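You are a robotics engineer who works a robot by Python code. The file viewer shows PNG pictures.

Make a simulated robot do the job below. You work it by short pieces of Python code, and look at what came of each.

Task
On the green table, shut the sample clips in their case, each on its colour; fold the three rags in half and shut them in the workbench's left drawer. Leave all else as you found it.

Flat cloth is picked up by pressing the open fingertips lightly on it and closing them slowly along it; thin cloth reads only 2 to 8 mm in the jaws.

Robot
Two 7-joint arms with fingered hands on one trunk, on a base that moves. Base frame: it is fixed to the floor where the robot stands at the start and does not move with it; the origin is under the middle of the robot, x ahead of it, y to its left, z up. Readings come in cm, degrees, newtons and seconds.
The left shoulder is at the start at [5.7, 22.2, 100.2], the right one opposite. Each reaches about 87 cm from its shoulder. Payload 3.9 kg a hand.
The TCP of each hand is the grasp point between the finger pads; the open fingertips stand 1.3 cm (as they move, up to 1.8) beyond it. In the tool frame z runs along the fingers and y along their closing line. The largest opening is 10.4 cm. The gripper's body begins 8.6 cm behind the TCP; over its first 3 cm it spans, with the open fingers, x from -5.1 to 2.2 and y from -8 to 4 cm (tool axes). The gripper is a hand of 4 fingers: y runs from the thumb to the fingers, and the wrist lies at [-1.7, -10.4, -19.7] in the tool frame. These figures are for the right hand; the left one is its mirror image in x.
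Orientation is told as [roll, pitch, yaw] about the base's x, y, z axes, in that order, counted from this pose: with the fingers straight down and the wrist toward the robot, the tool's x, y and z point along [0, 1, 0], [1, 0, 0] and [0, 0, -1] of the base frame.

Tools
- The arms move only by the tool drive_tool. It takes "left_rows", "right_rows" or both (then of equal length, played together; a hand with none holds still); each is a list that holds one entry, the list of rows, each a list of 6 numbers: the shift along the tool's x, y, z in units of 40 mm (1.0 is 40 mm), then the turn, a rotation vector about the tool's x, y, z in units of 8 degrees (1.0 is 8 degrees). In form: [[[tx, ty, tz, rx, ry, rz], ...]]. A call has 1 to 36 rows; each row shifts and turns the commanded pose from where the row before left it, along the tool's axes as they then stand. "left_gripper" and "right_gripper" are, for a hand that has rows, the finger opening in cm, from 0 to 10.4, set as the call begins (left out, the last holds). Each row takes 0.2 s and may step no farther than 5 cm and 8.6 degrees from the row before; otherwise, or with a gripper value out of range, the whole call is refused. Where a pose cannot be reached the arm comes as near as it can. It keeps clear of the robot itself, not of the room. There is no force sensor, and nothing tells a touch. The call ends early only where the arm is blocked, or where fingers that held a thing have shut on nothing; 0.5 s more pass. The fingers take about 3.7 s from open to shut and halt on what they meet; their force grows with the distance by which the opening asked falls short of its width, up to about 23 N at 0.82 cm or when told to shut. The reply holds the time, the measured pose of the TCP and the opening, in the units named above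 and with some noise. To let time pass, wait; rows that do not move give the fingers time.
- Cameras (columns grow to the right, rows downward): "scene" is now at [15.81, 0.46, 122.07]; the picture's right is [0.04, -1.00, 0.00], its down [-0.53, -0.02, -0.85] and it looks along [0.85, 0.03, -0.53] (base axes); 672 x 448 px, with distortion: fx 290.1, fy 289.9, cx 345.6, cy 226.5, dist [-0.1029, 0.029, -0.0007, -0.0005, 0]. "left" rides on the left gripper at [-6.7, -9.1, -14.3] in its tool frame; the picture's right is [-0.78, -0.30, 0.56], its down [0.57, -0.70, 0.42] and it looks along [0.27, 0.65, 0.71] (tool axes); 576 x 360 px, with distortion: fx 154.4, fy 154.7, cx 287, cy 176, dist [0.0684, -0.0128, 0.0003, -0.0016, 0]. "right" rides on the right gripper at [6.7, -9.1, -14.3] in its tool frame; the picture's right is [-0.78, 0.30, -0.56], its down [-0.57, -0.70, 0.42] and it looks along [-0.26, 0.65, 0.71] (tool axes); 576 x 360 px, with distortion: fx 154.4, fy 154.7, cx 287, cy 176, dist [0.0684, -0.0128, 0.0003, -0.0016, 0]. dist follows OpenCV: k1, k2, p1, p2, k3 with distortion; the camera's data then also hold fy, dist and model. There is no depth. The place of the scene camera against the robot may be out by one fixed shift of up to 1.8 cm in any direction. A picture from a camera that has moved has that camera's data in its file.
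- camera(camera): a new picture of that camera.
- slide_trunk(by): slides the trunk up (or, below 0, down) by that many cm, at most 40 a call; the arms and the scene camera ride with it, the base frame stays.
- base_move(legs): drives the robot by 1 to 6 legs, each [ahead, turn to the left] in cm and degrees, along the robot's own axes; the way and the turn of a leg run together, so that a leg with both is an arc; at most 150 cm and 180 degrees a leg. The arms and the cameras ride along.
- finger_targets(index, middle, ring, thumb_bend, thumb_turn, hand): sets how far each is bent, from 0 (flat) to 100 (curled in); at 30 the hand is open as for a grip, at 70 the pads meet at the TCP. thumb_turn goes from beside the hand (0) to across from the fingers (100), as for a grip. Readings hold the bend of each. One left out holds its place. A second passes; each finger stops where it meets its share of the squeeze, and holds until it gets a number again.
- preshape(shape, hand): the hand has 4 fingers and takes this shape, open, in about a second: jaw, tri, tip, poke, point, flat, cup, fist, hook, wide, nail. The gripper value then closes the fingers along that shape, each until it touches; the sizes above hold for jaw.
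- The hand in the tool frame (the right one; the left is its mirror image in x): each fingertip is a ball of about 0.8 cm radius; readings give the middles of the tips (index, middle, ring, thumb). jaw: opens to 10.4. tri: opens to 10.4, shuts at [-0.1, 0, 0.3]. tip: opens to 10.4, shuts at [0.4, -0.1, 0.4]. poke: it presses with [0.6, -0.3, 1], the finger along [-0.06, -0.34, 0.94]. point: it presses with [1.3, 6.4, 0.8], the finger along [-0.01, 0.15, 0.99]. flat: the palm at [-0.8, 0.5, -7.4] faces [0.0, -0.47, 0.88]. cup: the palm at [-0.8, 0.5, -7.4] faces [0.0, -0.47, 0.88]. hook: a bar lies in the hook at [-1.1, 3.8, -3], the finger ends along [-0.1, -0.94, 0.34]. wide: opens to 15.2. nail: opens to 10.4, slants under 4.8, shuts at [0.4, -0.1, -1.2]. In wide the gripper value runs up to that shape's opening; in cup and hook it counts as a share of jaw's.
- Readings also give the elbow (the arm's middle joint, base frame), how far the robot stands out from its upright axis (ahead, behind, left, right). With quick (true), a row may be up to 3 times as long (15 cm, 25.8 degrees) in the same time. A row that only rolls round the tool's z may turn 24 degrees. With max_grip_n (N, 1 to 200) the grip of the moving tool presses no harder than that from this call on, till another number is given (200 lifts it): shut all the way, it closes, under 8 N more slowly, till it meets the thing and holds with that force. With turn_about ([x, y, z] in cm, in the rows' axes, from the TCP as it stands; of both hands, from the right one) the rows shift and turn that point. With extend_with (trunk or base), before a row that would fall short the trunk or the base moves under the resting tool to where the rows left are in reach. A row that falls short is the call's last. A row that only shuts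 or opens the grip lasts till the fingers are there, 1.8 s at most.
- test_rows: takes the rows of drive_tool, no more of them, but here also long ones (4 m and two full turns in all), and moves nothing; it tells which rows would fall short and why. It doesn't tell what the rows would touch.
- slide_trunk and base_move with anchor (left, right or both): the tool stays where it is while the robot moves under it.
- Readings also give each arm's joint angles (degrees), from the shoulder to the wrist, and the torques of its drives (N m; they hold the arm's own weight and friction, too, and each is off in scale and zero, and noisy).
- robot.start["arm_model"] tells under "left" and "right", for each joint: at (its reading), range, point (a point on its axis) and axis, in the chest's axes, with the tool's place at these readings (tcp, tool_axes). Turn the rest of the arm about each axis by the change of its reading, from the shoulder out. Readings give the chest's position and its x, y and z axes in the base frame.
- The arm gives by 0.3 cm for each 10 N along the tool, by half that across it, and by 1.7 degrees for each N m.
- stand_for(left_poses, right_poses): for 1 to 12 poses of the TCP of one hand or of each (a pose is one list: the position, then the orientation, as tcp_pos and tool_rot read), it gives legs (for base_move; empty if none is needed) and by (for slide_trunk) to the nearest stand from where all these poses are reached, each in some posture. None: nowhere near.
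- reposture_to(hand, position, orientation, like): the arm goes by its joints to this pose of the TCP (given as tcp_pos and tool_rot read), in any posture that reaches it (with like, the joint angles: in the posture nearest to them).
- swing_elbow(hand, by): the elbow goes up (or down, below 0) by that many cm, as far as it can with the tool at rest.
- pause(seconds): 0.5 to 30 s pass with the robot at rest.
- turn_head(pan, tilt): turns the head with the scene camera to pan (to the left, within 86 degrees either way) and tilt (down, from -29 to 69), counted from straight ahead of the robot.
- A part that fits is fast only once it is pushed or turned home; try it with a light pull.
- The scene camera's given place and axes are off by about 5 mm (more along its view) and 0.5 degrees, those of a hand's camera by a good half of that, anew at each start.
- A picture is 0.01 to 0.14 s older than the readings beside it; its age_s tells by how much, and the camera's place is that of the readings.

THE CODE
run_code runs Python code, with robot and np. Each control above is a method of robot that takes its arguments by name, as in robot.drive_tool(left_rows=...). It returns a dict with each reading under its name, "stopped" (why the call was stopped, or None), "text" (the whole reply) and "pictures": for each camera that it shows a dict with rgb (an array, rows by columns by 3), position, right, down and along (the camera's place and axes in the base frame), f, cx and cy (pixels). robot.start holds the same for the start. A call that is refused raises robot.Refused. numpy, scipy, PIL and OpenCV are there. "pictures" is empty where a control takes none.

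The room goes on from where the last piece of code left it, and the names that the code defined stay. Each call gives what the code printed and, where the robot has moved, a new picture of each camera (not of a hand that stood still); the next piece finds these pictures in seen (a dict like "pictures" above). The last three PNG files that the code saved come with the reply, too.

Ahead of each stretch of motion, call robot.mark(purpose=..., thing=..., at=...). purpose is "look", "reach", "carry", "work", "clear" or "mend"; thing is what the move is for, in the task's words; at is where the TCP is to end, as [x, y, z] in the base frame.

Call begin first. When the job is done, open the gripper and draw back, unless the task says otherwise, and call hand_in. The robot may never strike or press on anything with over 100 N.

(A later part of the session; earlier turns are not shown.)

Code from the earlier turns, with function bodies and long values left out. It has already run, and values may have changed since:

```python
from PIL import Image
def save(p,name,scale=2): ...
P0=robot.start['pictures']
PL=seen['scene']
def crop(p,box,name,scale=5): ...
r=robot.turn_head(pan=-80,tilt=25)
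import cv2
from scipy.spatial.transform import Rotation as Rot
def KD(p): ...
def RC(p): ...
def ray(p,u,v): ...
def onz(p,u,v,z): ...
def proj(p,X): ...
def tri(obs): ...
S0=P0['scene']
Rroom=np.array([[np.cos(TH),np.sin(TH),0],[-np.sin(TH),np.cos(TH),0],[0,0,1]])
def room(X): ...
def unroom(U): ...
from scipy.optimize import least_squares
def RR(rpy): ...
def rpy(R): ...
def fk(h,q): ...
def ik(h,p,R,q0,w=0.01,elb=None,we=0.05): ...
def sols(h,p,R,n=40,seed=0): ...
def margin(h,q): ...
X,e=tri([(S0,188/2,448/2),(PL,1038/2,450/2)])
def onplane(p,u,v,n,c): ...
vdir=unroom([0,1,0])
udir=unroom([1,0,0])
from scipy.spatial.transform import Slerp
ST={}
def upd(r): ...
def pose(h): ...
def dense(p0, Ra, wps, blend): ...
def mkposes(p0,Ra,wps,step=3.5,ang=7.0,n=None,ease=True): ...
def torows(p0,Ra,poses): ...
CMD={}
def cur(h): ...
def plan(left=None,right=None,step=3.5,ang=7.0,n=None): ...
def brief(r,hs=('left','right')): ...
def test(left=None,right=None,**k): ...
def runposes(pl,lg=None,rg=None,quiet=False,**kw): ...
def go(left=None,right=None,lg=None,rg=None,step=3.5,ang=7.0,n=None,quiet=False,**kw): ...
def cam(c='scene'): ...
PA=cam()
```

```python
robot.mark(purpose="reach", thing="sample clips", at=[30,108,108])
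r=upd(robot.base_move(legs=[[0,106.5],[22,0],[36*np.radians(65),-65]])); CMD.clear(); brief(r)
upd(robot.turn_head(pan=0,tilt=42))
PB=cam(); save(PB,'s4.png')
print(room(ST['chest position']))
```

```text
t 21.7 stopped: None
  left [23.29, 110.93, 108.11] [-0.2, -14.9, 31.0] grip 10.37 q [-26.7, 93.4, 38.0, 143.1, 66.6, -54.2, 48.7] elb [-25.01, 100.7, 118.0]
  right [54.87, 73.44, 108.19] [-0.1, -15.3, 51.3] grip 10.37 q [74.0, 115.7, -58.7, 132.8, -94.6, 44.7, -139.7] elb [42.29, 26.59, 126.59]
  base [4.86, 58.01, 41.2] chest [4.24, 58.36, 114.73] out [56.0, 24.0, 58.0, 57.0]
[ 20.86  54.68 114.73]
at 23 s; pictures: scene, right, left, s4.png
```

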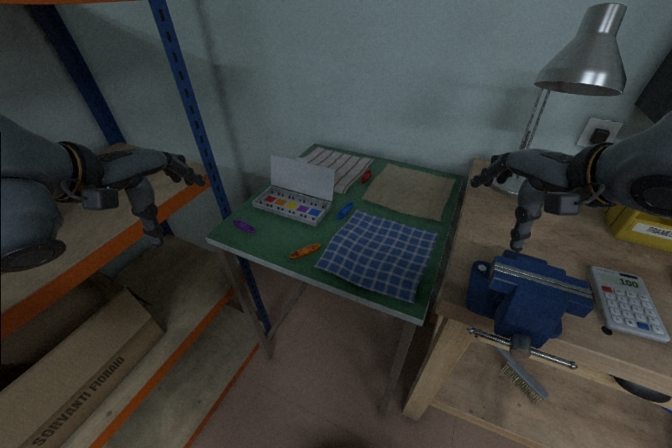

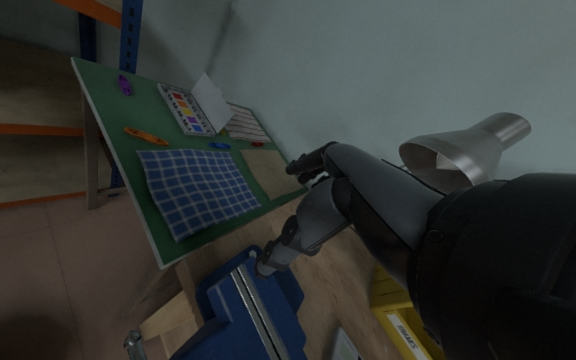

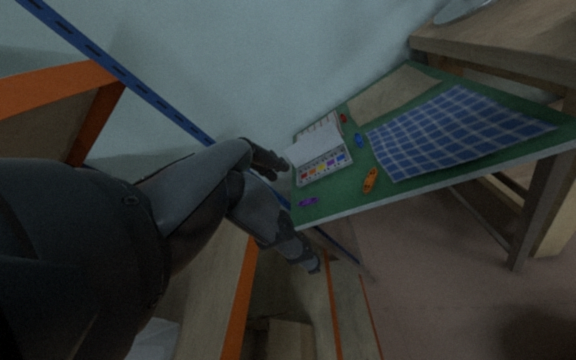

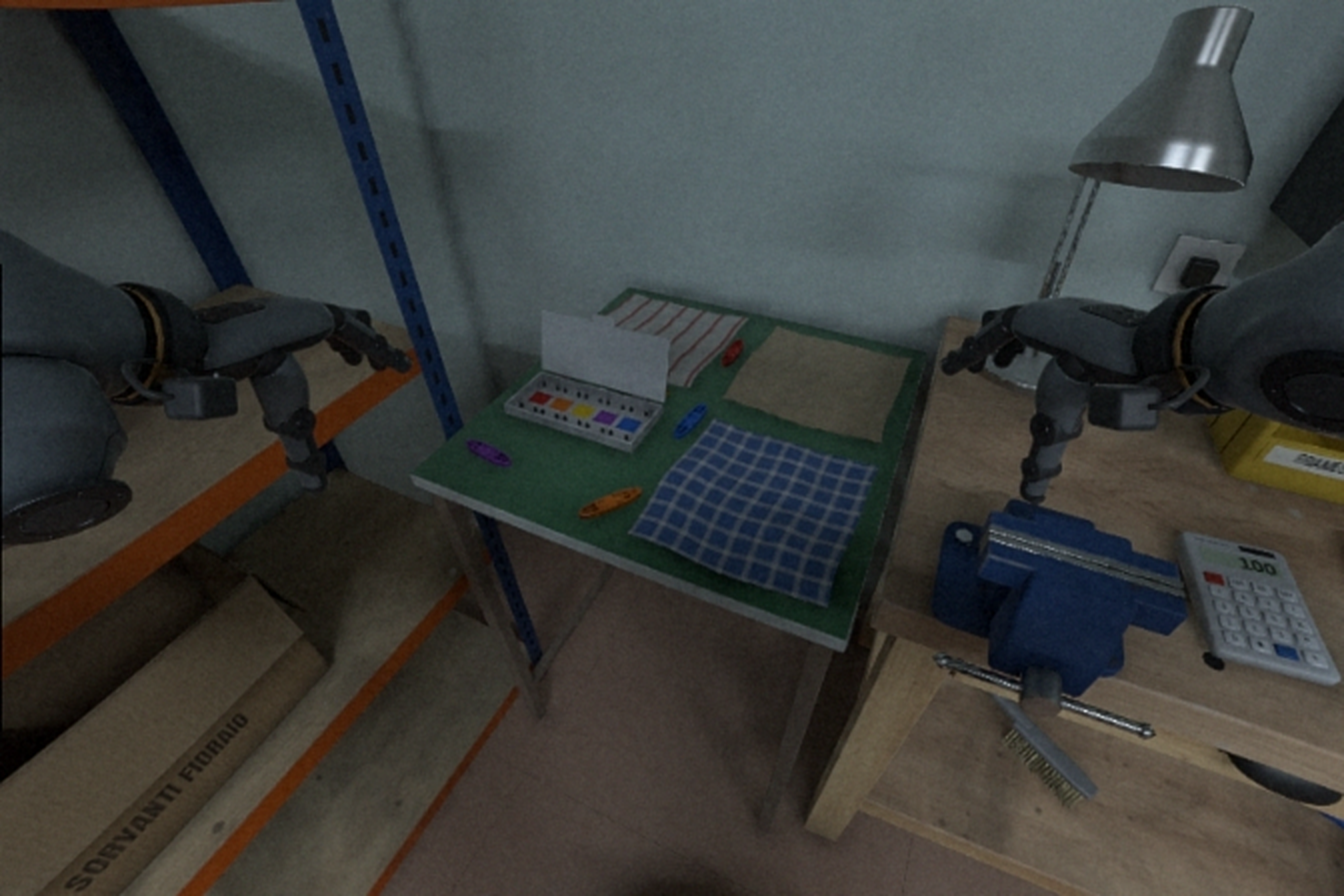

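```python
def avg(c='scene',n=12):
    ps=[cam(c) for i in range(n)]
    p=dict(ps[0]); p['rgbf']=np.mean([q['rgb'].astype(float) for q in ps],0); p['rgb']=p['rgbf'].round().astype(np.uint8)
    for k in ('position','right','down','along'): p[k]=np.mean([q[k] for q in ps],0)
    return p
from PIL import ImageDraw
def zoom(p,box,name,scale=6,gain=1.7,pts=None,grid=10):
    a=p.get('rgbf',p['rgb']).astype(np.float32)
    x0,y0,x1,y1=box
    # output pixel (i,j) <-> source (x0+i/scale, y0+j/scale)
    M=np.array([[1/scale,0,x0],[0,1/scale,y0]],float)
    b=cv2.warpAffine(a,M,(int((x1-x0)*scale),int((y1-y0)*scale)),flags=cv2.INTER_CUBIC|cv2.WARP_INVERSE_MAP)
    im=Image.fromarray(np.clip(b*gain,0,255).astype(np.uint8)); d=ImageDraw.Draw(im)
    if grid:
        for x in range(int(np.ceil(x0/grid))*grid,x1,grid): d.line([((x-x0)*scale,0),((x-x0)*scale,6)],fill='yellow'); d.text(((x-x0)*scale+2,6),str(x),fill='yellow')
        for y in range(int(np.ceil(y0/grid))*grid,y1,grid): d.line([(0,(y-y0)*scale),(6,(y-y0)*scale)],fill='yellow'); d.text((8,(y-y0)*scale-4),str(y),fill='yellow')
    if pts is not None:
        for u,v in pts:
            x,y=(u-x0)*scale,(v-y0)*scale; d.line([(x-5,y),(x+5,y)],fill='cyan'); d.line([(x,y-5),(x,y+5)],fill='cyan')
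    im.save(name)
PB=avg('scene',20); LB=avg('left',20); RB=avg('right',20)
print(ST['t'],robot.camera(camera='scene').get('t'))
zoom(PB,(200,135,470,330),'a.png',5)
zoom(PB,(225,150,385,270),'b.png',9)
zoom(RB,(65,50,315,275),'c.png',5)
```

```text
23.3 None
at 23 s; pictures: a.png, b.png, c.png
```

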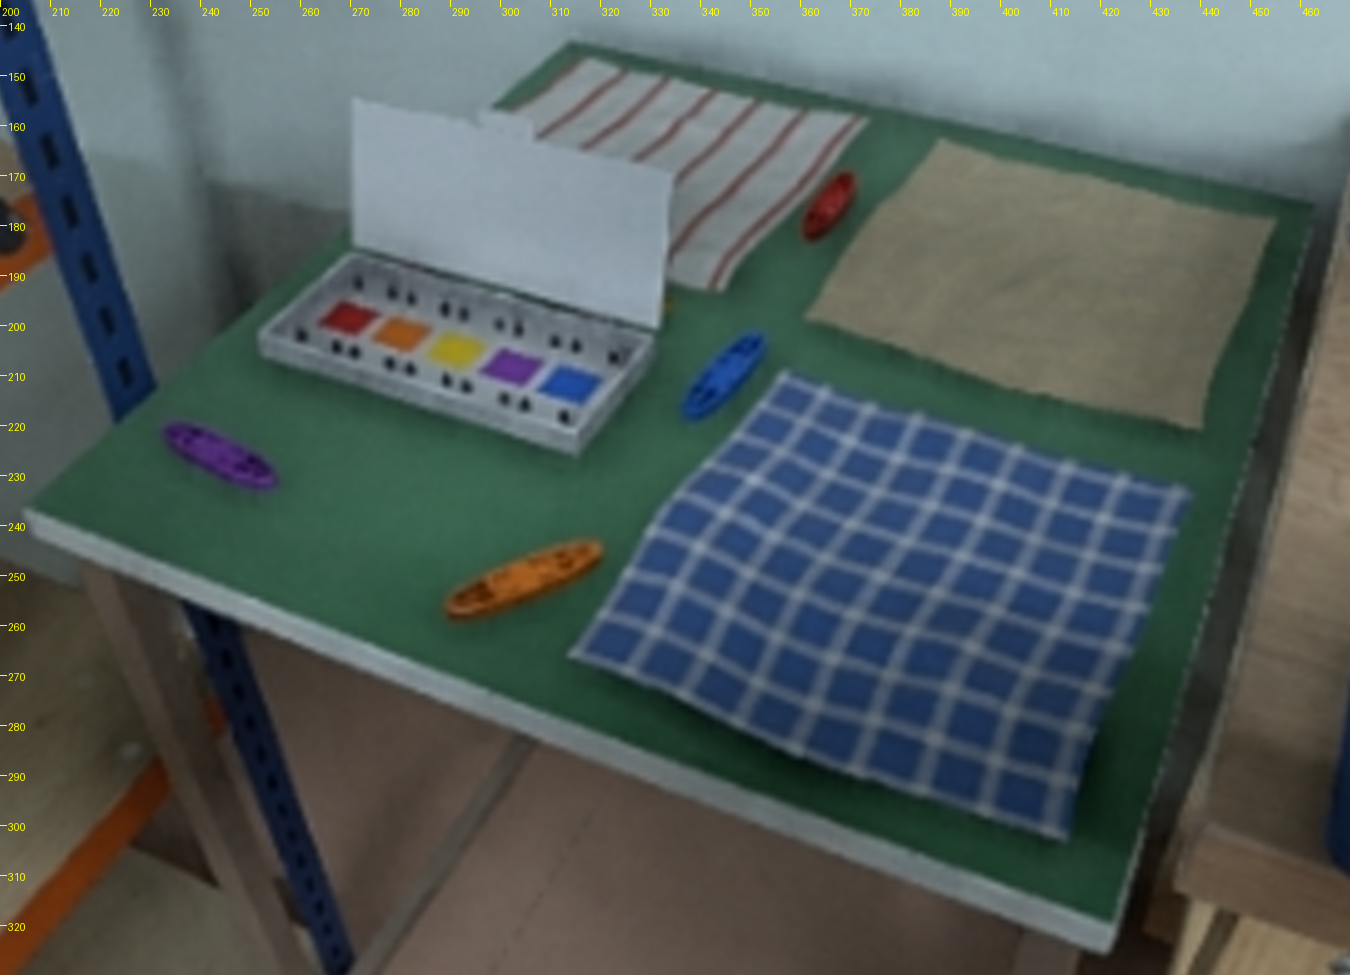

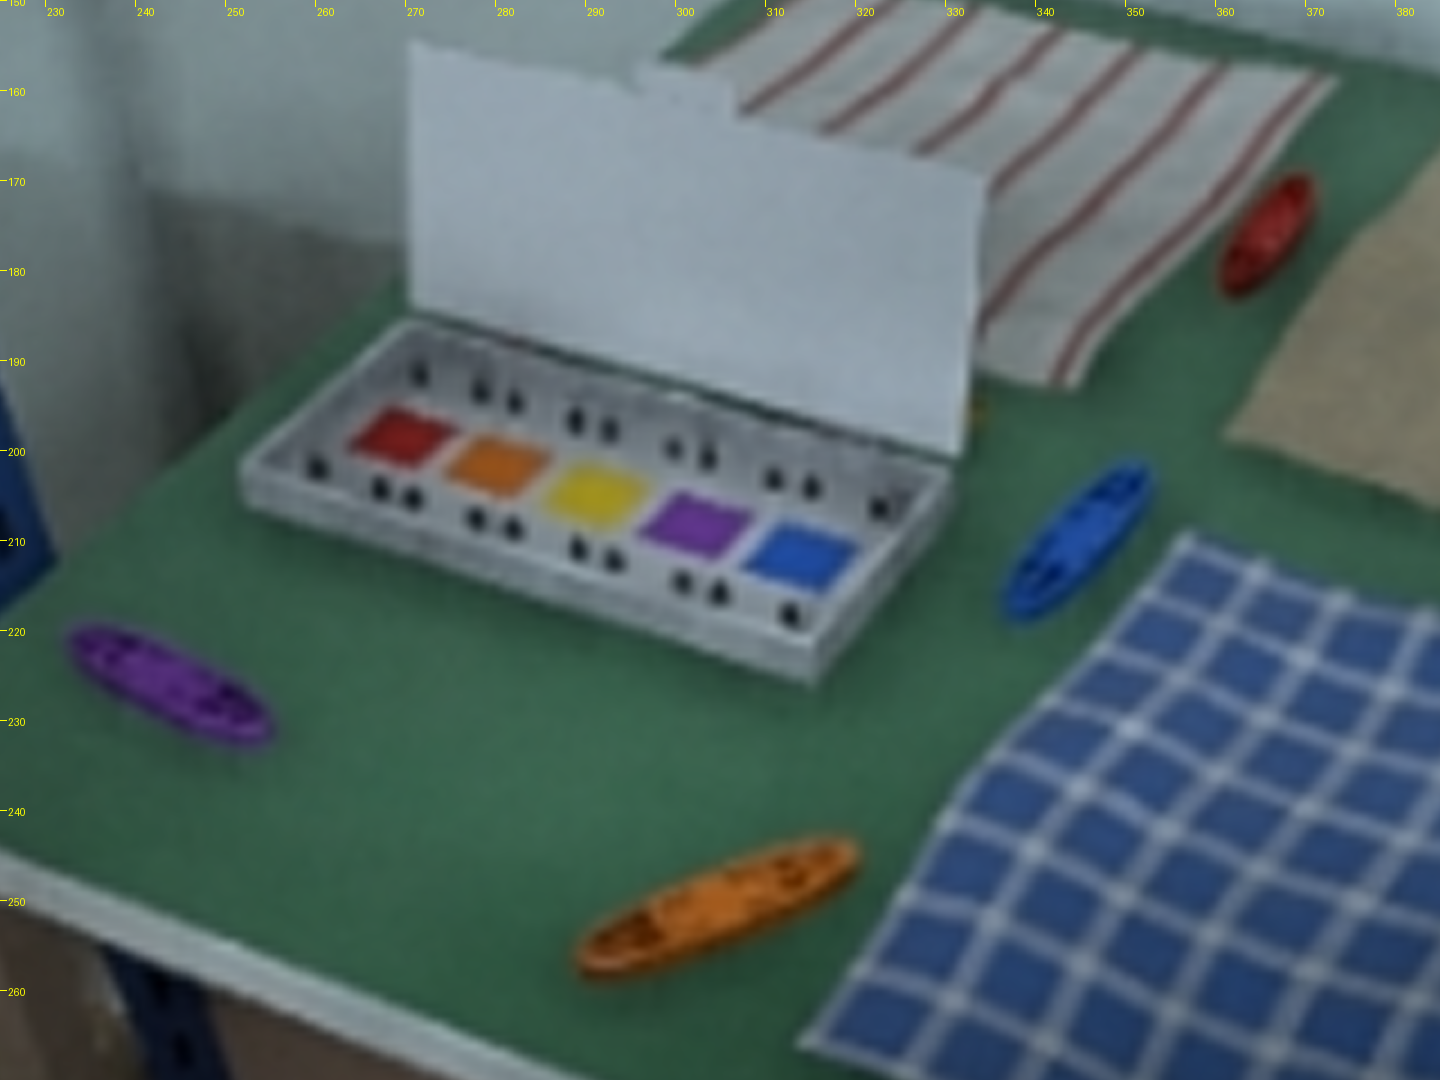

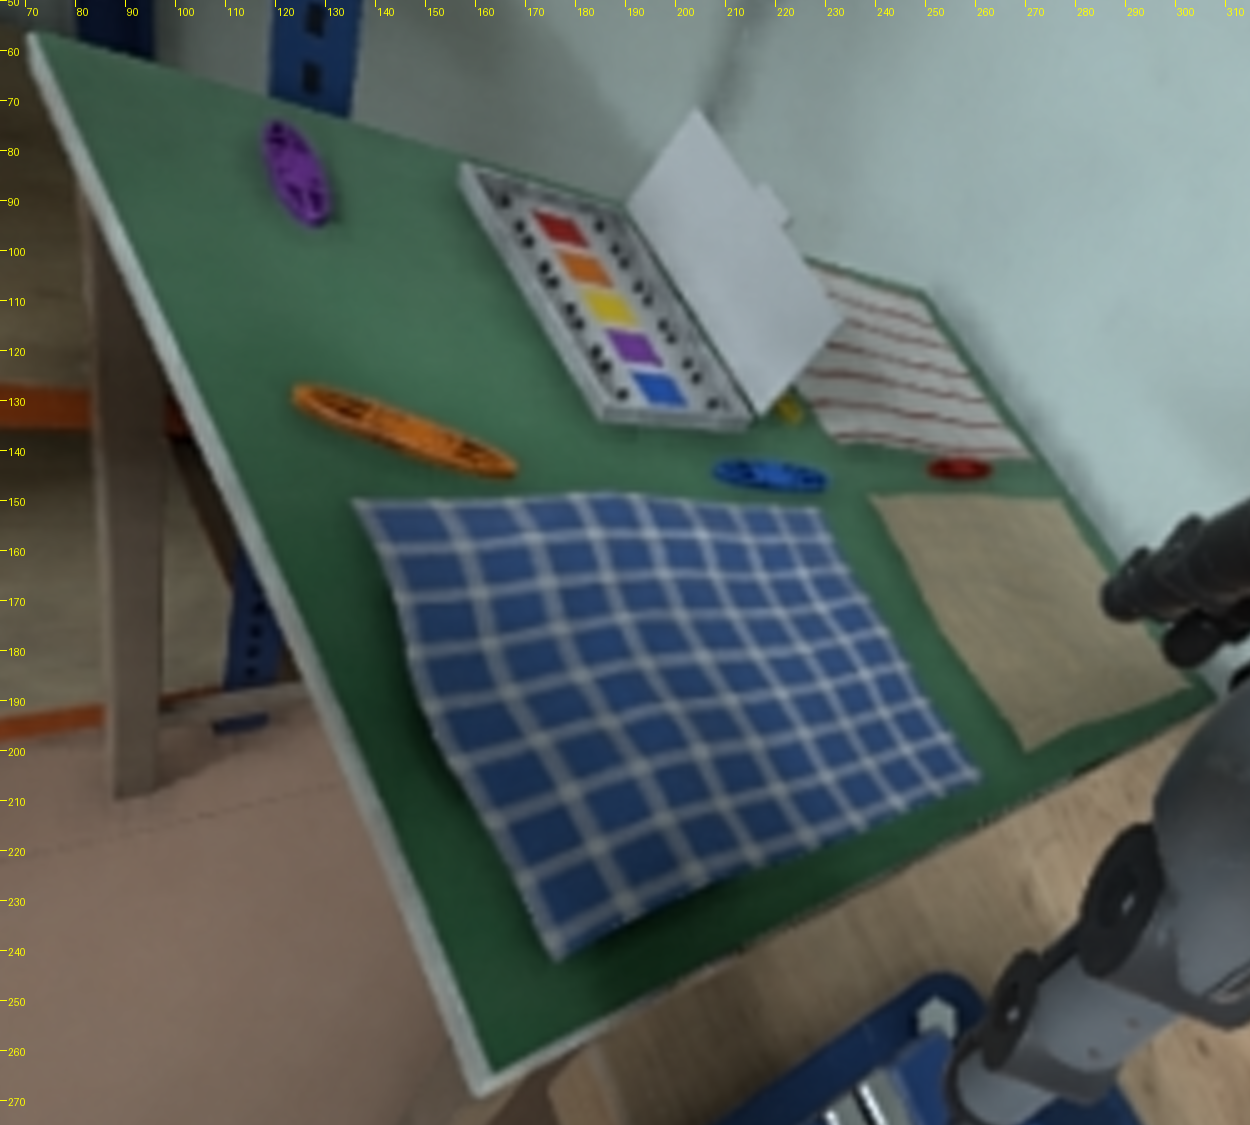

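```python
zoom(LB,(280,50,576,240),'a.png',5)
zoom(LB,(280,100,400,220),'b.png',10)
zoom(RB,(110,60,270,160),'c.png',9)
for p in (PB,LB,RB): print(room(p['position']),room(p['along']))
```

```text
[ 34.49  60.91 135.24] [ 0.68  0.31 -0.67]
[ 43.78  89.98 119.62] [ 0.72  0.46 -0.52]
[ 59.64  52.98 119.58] [ 0.82  0.24 -0.52]
at 23 s; pictures: a.png, b.png, c.png
```

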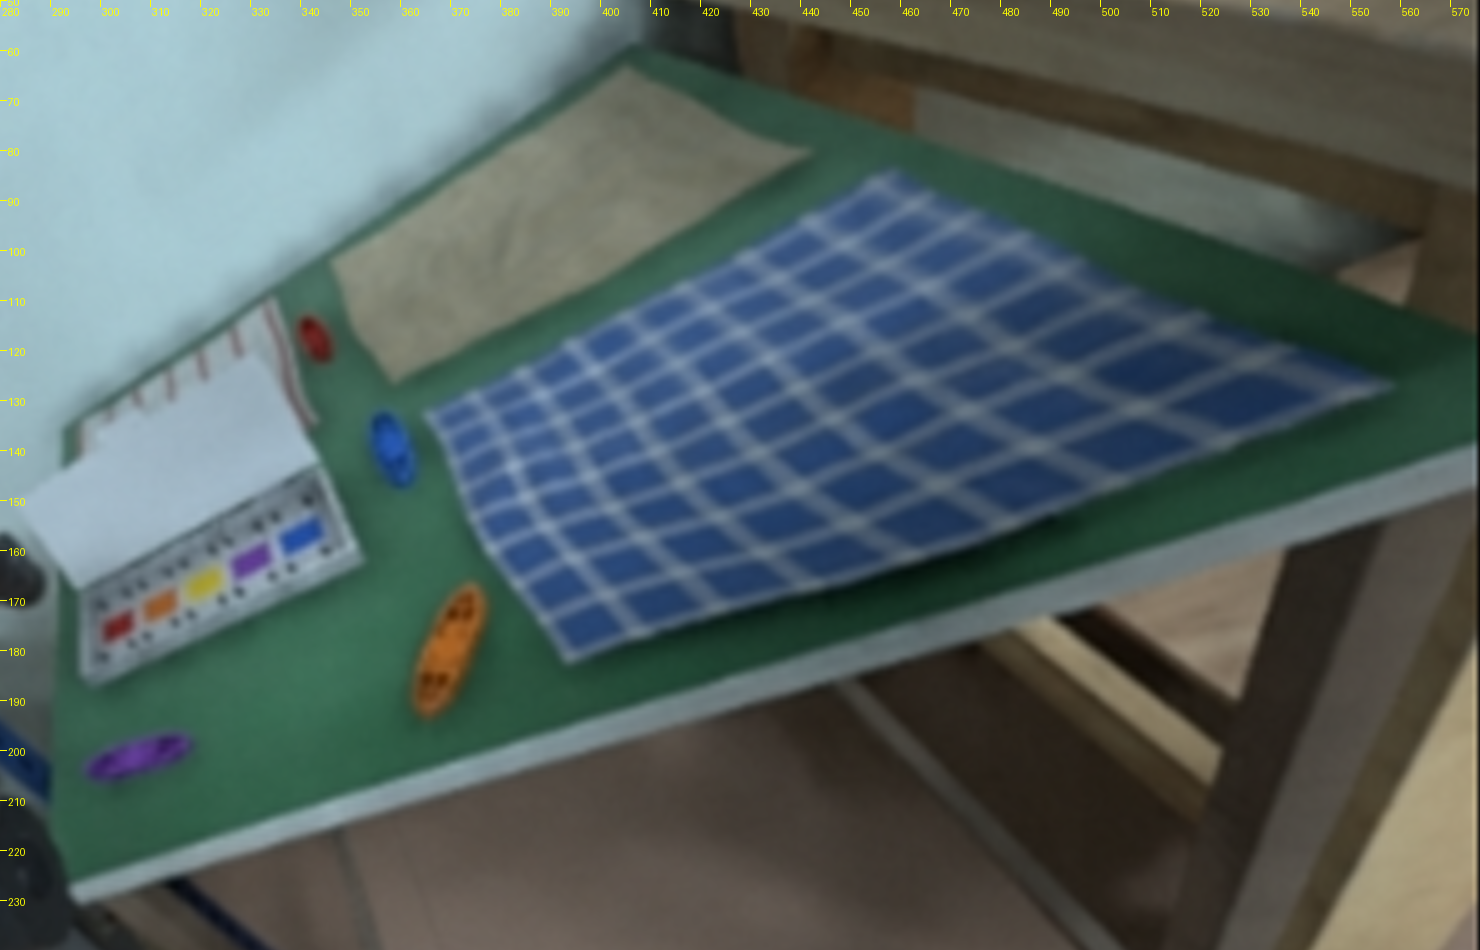

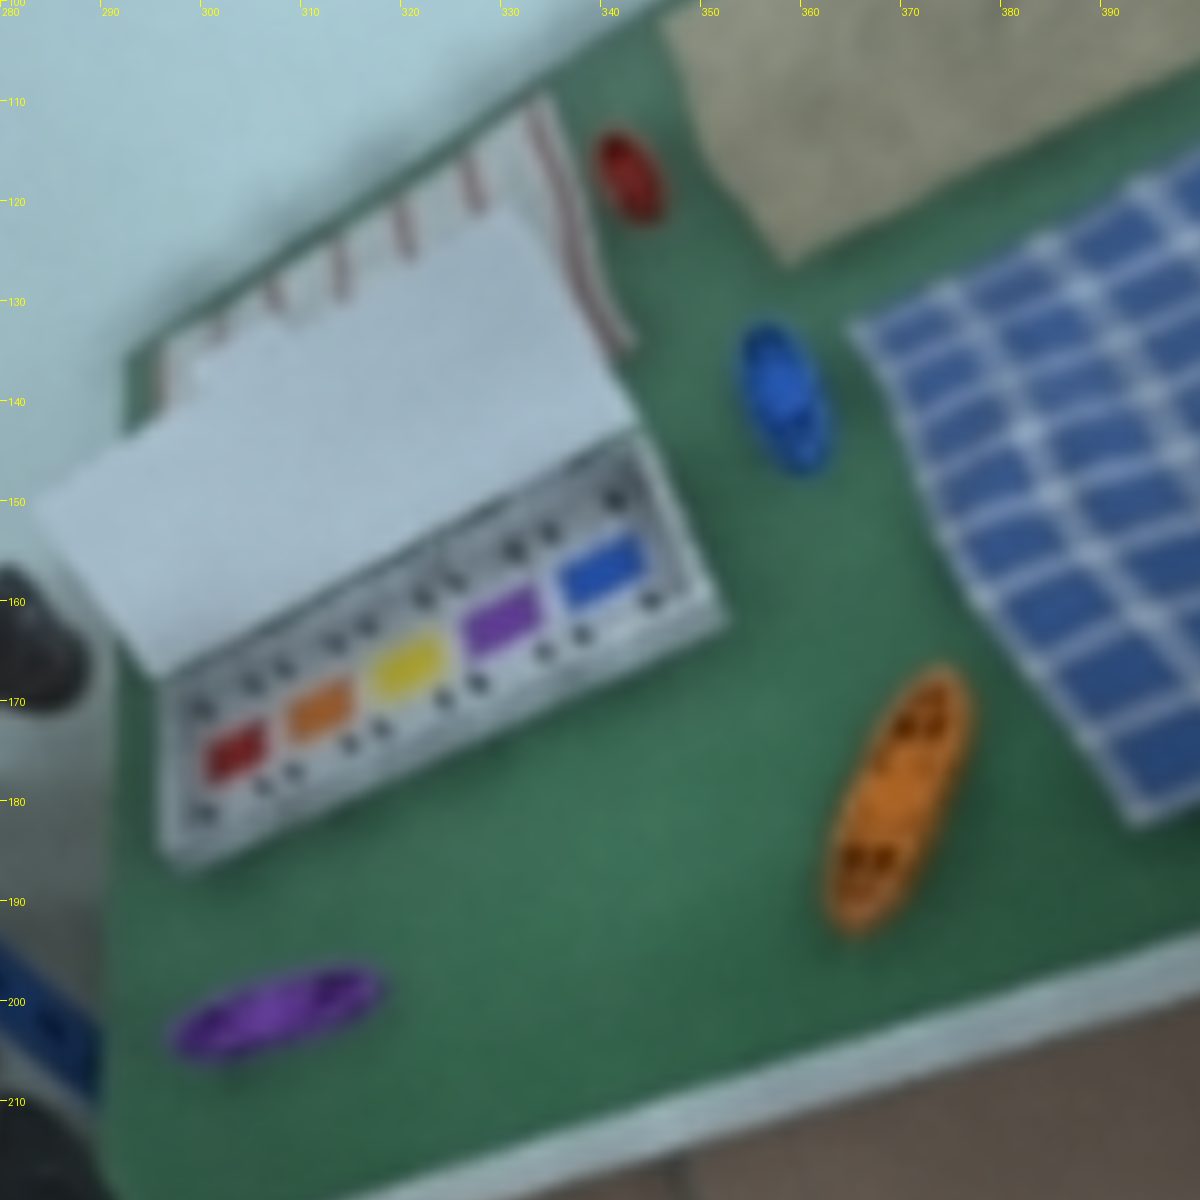

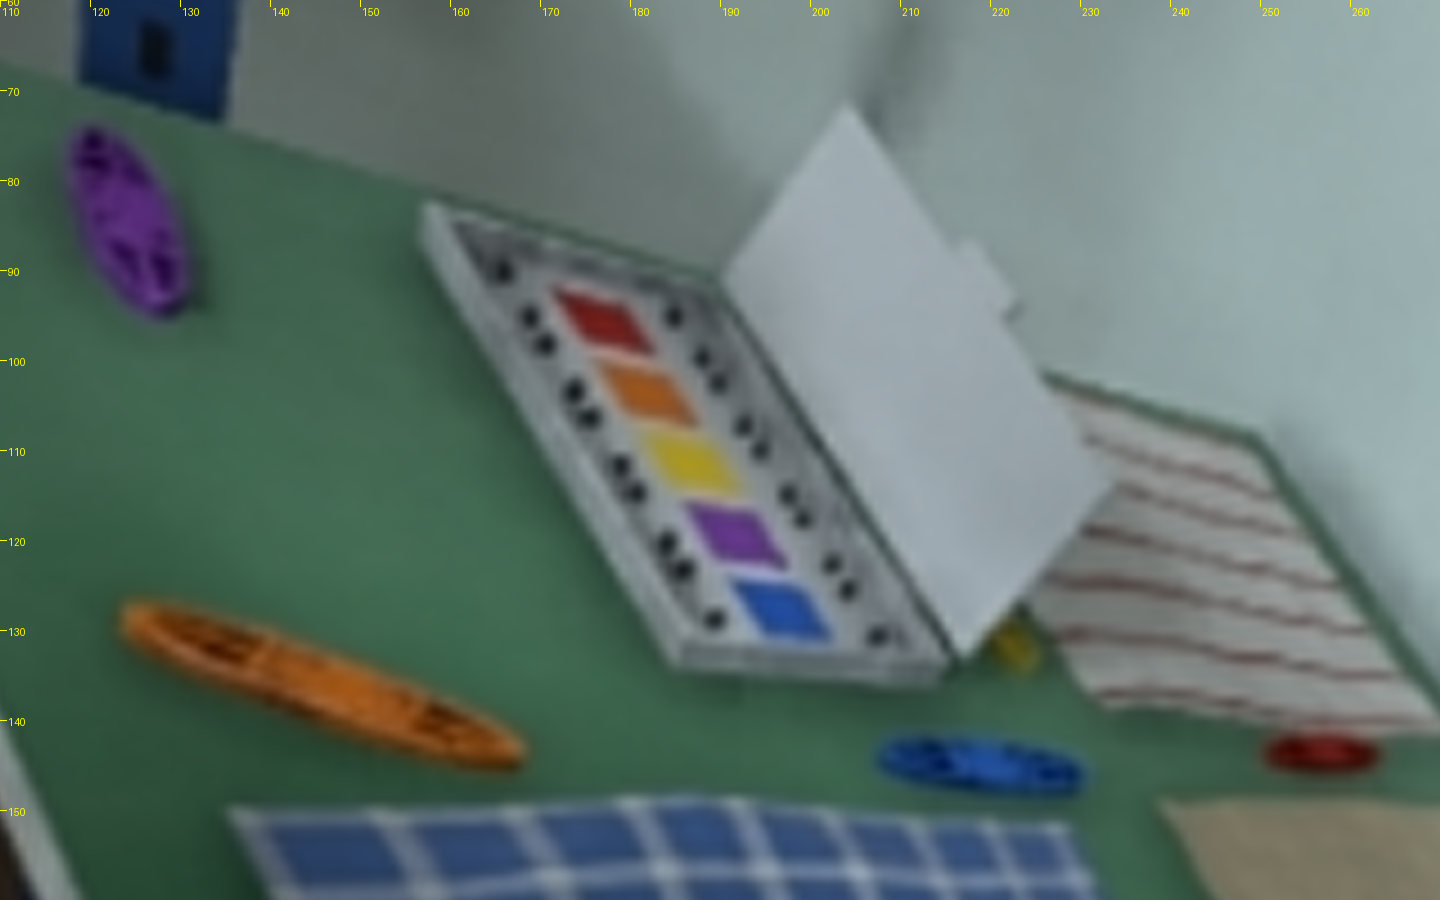

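```python
def Z(x0,y0,s): return lambda x,y:(x0+x/s,y0+y/s)
OBS=[]  # (name, key, u, v)
PICS={'PB':(PB,'scene'),'LB':(LB,'left'),'RB':(RB,'right')}
def add(key,z,d):
    for n,xy in d.items(): OBS.append((n,key)+z(*xy))
add('PB',Z(225,150,9),dict(sr=(403,437),so=(498,466),sy=(596,495),sp=(696,524),sb=(800,556),lidTL=(410,40),lidTR=(987,178),lidBL=(410,305),lidBR=(963,457),rimFL=(240,460),rimFR=(812,643),rimBR=(953,465),blBL=(1185,532),blFL=(797,1043),beFL=(1222,436),
  cO=(717,908),cP=(171,685),cB=(1078,542),cR=(1267,235)))
add('PB',Z(200,135,5),dict(tFL=(22,510),tFR=(1112,920),tBR=(1315,205),tBL=(572,40),blBR=(1193,490),blFR=(1065,840),beBL=(940,139),beBR=(1278,220),beFR=(1202,430),whBL=(585,58),whBR=(869,118),whFR=(724,292)))
add('RB',Z(110,60,9),dict(sr=(603,320),so=(647,394),sy=(692,464),sp=(736,537),sb=(780,610),lidTL=(848,100),lidTR=(1115,485),lidBL=(722,276),lidBR=(960,660),rimFL=(430,200),rimFR=(680,642),rimBR=(945,652),blFL=(228,807),blBL=(1070,823),beFL=(1158,800),
  cO=(330,686),cP=(128,220),cB=(982,765),cR=(1322,753)))
add('RB',Z(65,50,5),dict(tFL=(32,33),tFR=(497,1075),tBL=(925,290),blFR=(555,962),blBR=(982,778),beFR=(1028,752),beBR=(1195,686),beBL=(1060,498),whFR=(835,443),whBR=(1035,459)))
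add('LB',Z(280,100,10),dict(sr=(236,752),so=(321,710),sy=(408,667),sp=(503,621),sb=(602,573),lidTL=(30,505),lidTR=(505,212),lidBL=(155,680),lidBR=(638,420),blBL=(845,322),blFL=(1135,828),beFL=(790,268),beBL=(660,20),whBR=(545,90),whFR=(638,345),whBL=(165,345),
  cO=(897,797),cP=(278,1013),cB=(785,396),cR=(629,177)))
add('LB',Z(280,50,5),dict(blBR=(895,168),blFR=(1397,385),beFR=(815,152),beBR=(628,65),tBR=(640,43),tBL=(65,428)))
def corr(p,c6,e3=None):
    # c6: mount error in camera axes (cm, deg); e3: extra shift in base frame
    q=dict(p); R=RC(p); q['position']=np.array(p['position'])+R.T@c6[:3]+(0 if e3 is None else e3)
    Rn=(R.T@Rot.from_rotvec(np.radians(c6[3:])).as_matrix()).T
    q['right'],q['down'],q['along']=Rn; return q
def BA(OBS,PICS,extra=None,verbose=True,sig=0.35):
    names=sorted({o[0] for o in OBS if sum(1 for b in OBS if b[0]==o[0])>1}); keys=list(PICS)
    ob=[o for o in OBS if o[0] in names]
    X0=np.array([tri([(PICS[o[1]][0],o[2],o[3]) for o in ob if o[0]==n])[0] for n in names])
    cams=['scene','left','right']; nk=len(keys)
    def unpack(x):
        C={c:x[6*i:6*i+6] for i,c in enumerate(cams)}; E=x[18:18+6*nk].reshape(nk,6); X=x[18+6*nk:].reshape(-1,3)
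        return C,E,X
    by={k:([names.index(o[0]) for o in ob if o[1]==k],np.array([o[2:] for o in ob if o[1]==k])) for k in keys}
    def pics(C,E): return {k:corr(PICS[k][0],C[PICS[k][1]]+np.r_[0,0,0,E[i,3:]],E[i,:3]) for i,k in enumerate(keys)}
    def f(x):
        C,E,X=unpack(x); res=[]; PP=pics(C,E)
        for k in keys:
            if len(by[k][0]): res.append(((proj(PP[k],X[by[k][0]])-by[k][1])/sig).ravel())
        res+= [C['scene']/[1,1,1,.5,.5,.5],C['left']/[.25,.25,.3,.3,.3,.3],C['right']/[.25,.25,.3,.3,.3,.3]]
        for i,k in enumerate(keys): res.append(E[i]/([.05,.05,.05,.08,.08,.08] if PICS[k][1]=='scene' else [.2,.2,.2,.2,.2,.2]))
        if extra: res.append(extra(dict(zip(names,X))))
        return np.concatenate(res)
    s=least_squares(f,np.r_[np.zeros(18+6*nk),X0.ravel()],loss='soft_l1')
    C,E,X=unpack(s.x); PP=pics(C,E); D=dict(zip(names,X))
    if verbose:
        print(C)
        for i,k in enumerate(keys): print(k,E[i])
        for n in names: print(n,room(D[n]),[(o[1],round(float(np.linalg.norm(proj(PP[o[1]],D[n])[0]-o[2:])),1)) for o in ob if o[0]==n])
    return C,PP,D
def ex(D):
    zt=np.array([D[k][2] for k in('tFL','tFR','tBR','tBL')]); zs=np.array([D[k][2] for k in('sr','so','sy','sp','sb')])
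    return np.r_[(zt-zt.mean())/0.05,(zs-zs.mean())/0.03]
CC,PP,D=BA(OBS,PICS,ex)
```

```text
{'scene': array([-0.17,  0.96,  0.32,  0.42, -0.53,  0.14]), 'left': array([ 0.05,  0.08, -0.06, -0.45,  0.1 ,  0.27]), 'right': array([ 0.11, -0.1 ,  0.05, -0.32, -0.15,  0.21])}
PB [-0.   -0.   -0.    0.01 -0.01  0.  ]
LB [-0.04 -0.03 -0.04 -0.13  0.04  0.1 ]
RB [ 0.06  0.03  0.07 -0.11 -0.06  0.08]
beBL [127.5   87.42  80.91] [('PB', 0.2), ('RB', 0.1), ('LB', 0.2)]
beBR [127.39  62.46  80.58] [('PB', 0.2), ('RB', 0.6), ('LB', 0.0)]
beFL [102.35  87.92  80.94] [('PB', 0.1), ('RB', 0.3), ('LB', 0.3)]
beFR [102.35  63.05  80.46] [('PB', 0.1), ('RB', 0.2), ('LB', 0.1)]
blBL [97.74 87.27 80.38] [('PB', 0.4), ('RB', 0.1), ('LB', 0.5)]
blBR [96.66 62.51 80.77] [('PB', 0.2), ('RB', 0.3), ('LB', 0.2)]
blFL [72.42 87.75 80.74] [('PB', 0.1), ('RB', 0.4), ('LB', 0.3)]
blFR [72.08 62.92 80.69] [('PB', 0.2), ('RB', 0.2), ('LB', 0.1)]
cB [95.02 90.02 80.86] [('PB', 0.2), ('RB', 0.2), ('LB', 0.1)]
cO [75.72 92.23 80.99] [('PB', 0.3), ('RB', 0.2), ('LB', 0.1)]
cP [ 76.93 112.99  80.78] [('PB', 0.2), ('RB', 0.3), ('LB', 0.3)]
cR [115.56  91.55  80.74] [('PB', 0.1), ('RB', 0.1), ('LB', 0.2)]
lidBL [ 95.92 117.21  82.48] [('PB', 0.2), ('RB', 0.2), ('LB', 0.0)]
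lidBR [95.93 94.66 82.3 ] [('PB', 0.1), ('RB', 0.5), ('LB', 0.3)]
lidTL [ 98.35 117.01  91.95] [('PB', 0.0), ('RB', 0.1), ('LB', 0.1)]
lidTR [99.11 95.19 91.22] [('PB', 0.6), ('RB', 0.7), ('LB', 0.2)]
rimBR [94.85 94.43 82.75] [('PB', 0.1), ('RB', 0.2)]
rimFL [ 85.82 117.    82.27] [('PB', 0.1), ('RB', 0.1)]
rimFR [85.44 94.5  82.12] [('PB', 0.7), ('RB', 0.6)]
sb [90.5  97.9  80.95] [('PB', 0.1), ('RB', 0.1), ('LB', 0.0)]
so [ 90.57 109.88  80.95] [('PB', 0.1), ('RB', 0.2), ('LB', 0.1)]
sp [ 90.56 101.87  80.95] [('PB', 0.2), ('RB', 0.2), ('LB', 0.1)]
sr [ 90.6  114.03  80.95] [('PB', 0.1), ('RB', 0.2), ('LB', 0.1)]
sy [ 90.59 105.89  80.95] [('PB', 0.1), ('RB', 0.1), ('LB', 0.1)]
tBL [132.3  121.67  79.96] [('PB', 0.2), ('RB', 0.5), ('LB', 0.4)]
tBR [131.26  60.25  79.96] [('PB', 0.4), ('LB', 0.4)]
tFL [ 69.33 121.21  79.94] [('PB', 0.5), ('RB', 0.2)]
tFR [69.5  60.05 79.96] [('PB', 0.3), ('RB', 0.2)]
whBL [127.87 117.78  81.14] [('PB', 0.0), ('LB', 0.0)]
whBR [128.59  93.43  80.72] [('PB', 0.1), ('RB', 0.1), ('LB', 0.2)]
whFR [102.86  93.82  80.81] [('PB', 0.5), ('RB', 0.4), ('LB', 0.2)]
at 23 s; pictures: none, as the robot has not moved
```

```python
def top(p,ur,vr,z,name=None,s=20,gain=1.7,g=5,pts=None):
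    # top view: up = +u, left = +v
    H=int((ur[1]-ur[0])*s);W=int((vr[1]-vr[0])*s)
    uu=ur[1]-np.arange(H)/s; vv=vr[1]-np.arange(W)/s
    U,V=np.meshgrid(uu,vv,indexing='ij'); X=np.stack([U,V,np.full_like(U,z)],-1).reshape(-1,3)@Rroom
    c=(X-p['position'])@RC(p).T; K,Dd=KD(p)
    x=c[:,0]/c[:,2];y=c[:,1]/c[:,2];r2=x*x+y*y;k1,k2,p1,p2,k3=Dd;rad=1+k1*r2+k2*r2**2
    xd=x*rad+2*p1*x*y+p2*(r2+2*x*x);yd=y*rad+p1*(r2+2*y*y)+2*p2*x*y
    mx=(K[0,0]*xd+K[0,2]);my=(K[1,1]*yd+K[1,2]); bad=(c[:,2]<=0)|(r2>5.5); mx[bad]=-99
    b=cv2.remap(p.get('rgbf',p['rgb']).astype(np.float32),mx.reshape(H,W).astype(np.float32),my.reshape(H,W).astype(np.float32),cv2.INTER_CUBIC)
    im=Image.fromarray(np.clip(b*gain,0,255).astype(np.uint8))
    if name is None: return b
    d=ImageDraw.Draw(im)
    for u in np.arange(np.ceil(ur[0]/g)*g,ur[1],g):
        y=(ur[1]-u)*s; d.line([(0,y),(8,y)],fill='yellow'); d.text((10,y-5),'%g'%u,fill='yellow')
        for v in np.arange(np.ceil(vr[0]/g)*g,vr[1],g): x=(vr[1]-v)*s; d.ellipse([x-1,y-1,x+1,y+1],fill='yellow')
    for v in np.arange(np.ceil(vr[0]/g)*g,vr[1],g):
        x=(vr[1]-v)*s; d.line([(x,0),(x,8)],fill='yellow'); d.text((x-8,10),'%g'%v,fill='yellow')
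    for q in (pts if pts is not None else []):
        x,y=(vr[1]-q[1])*s,(ur[1]-q[0])*s; d.line([(x-6,y),(x+6,y)],fill='cyan'); d.line([(x,y-6),(x,y+6)],fill='cyan')
    if name: im.save(name)
    return im
top(PP['PB'],(66,135),(55,125),80.7,'a.png',s=16)
top(PP['RB'],(66,135),(55,125),80.7,'b.png',s=16)
top(PP['LB'],(66,135),(55,125),80.7,'c.png',s=16);
```

```text
at 23 s; pictures: a.png, b.png, c.png
```

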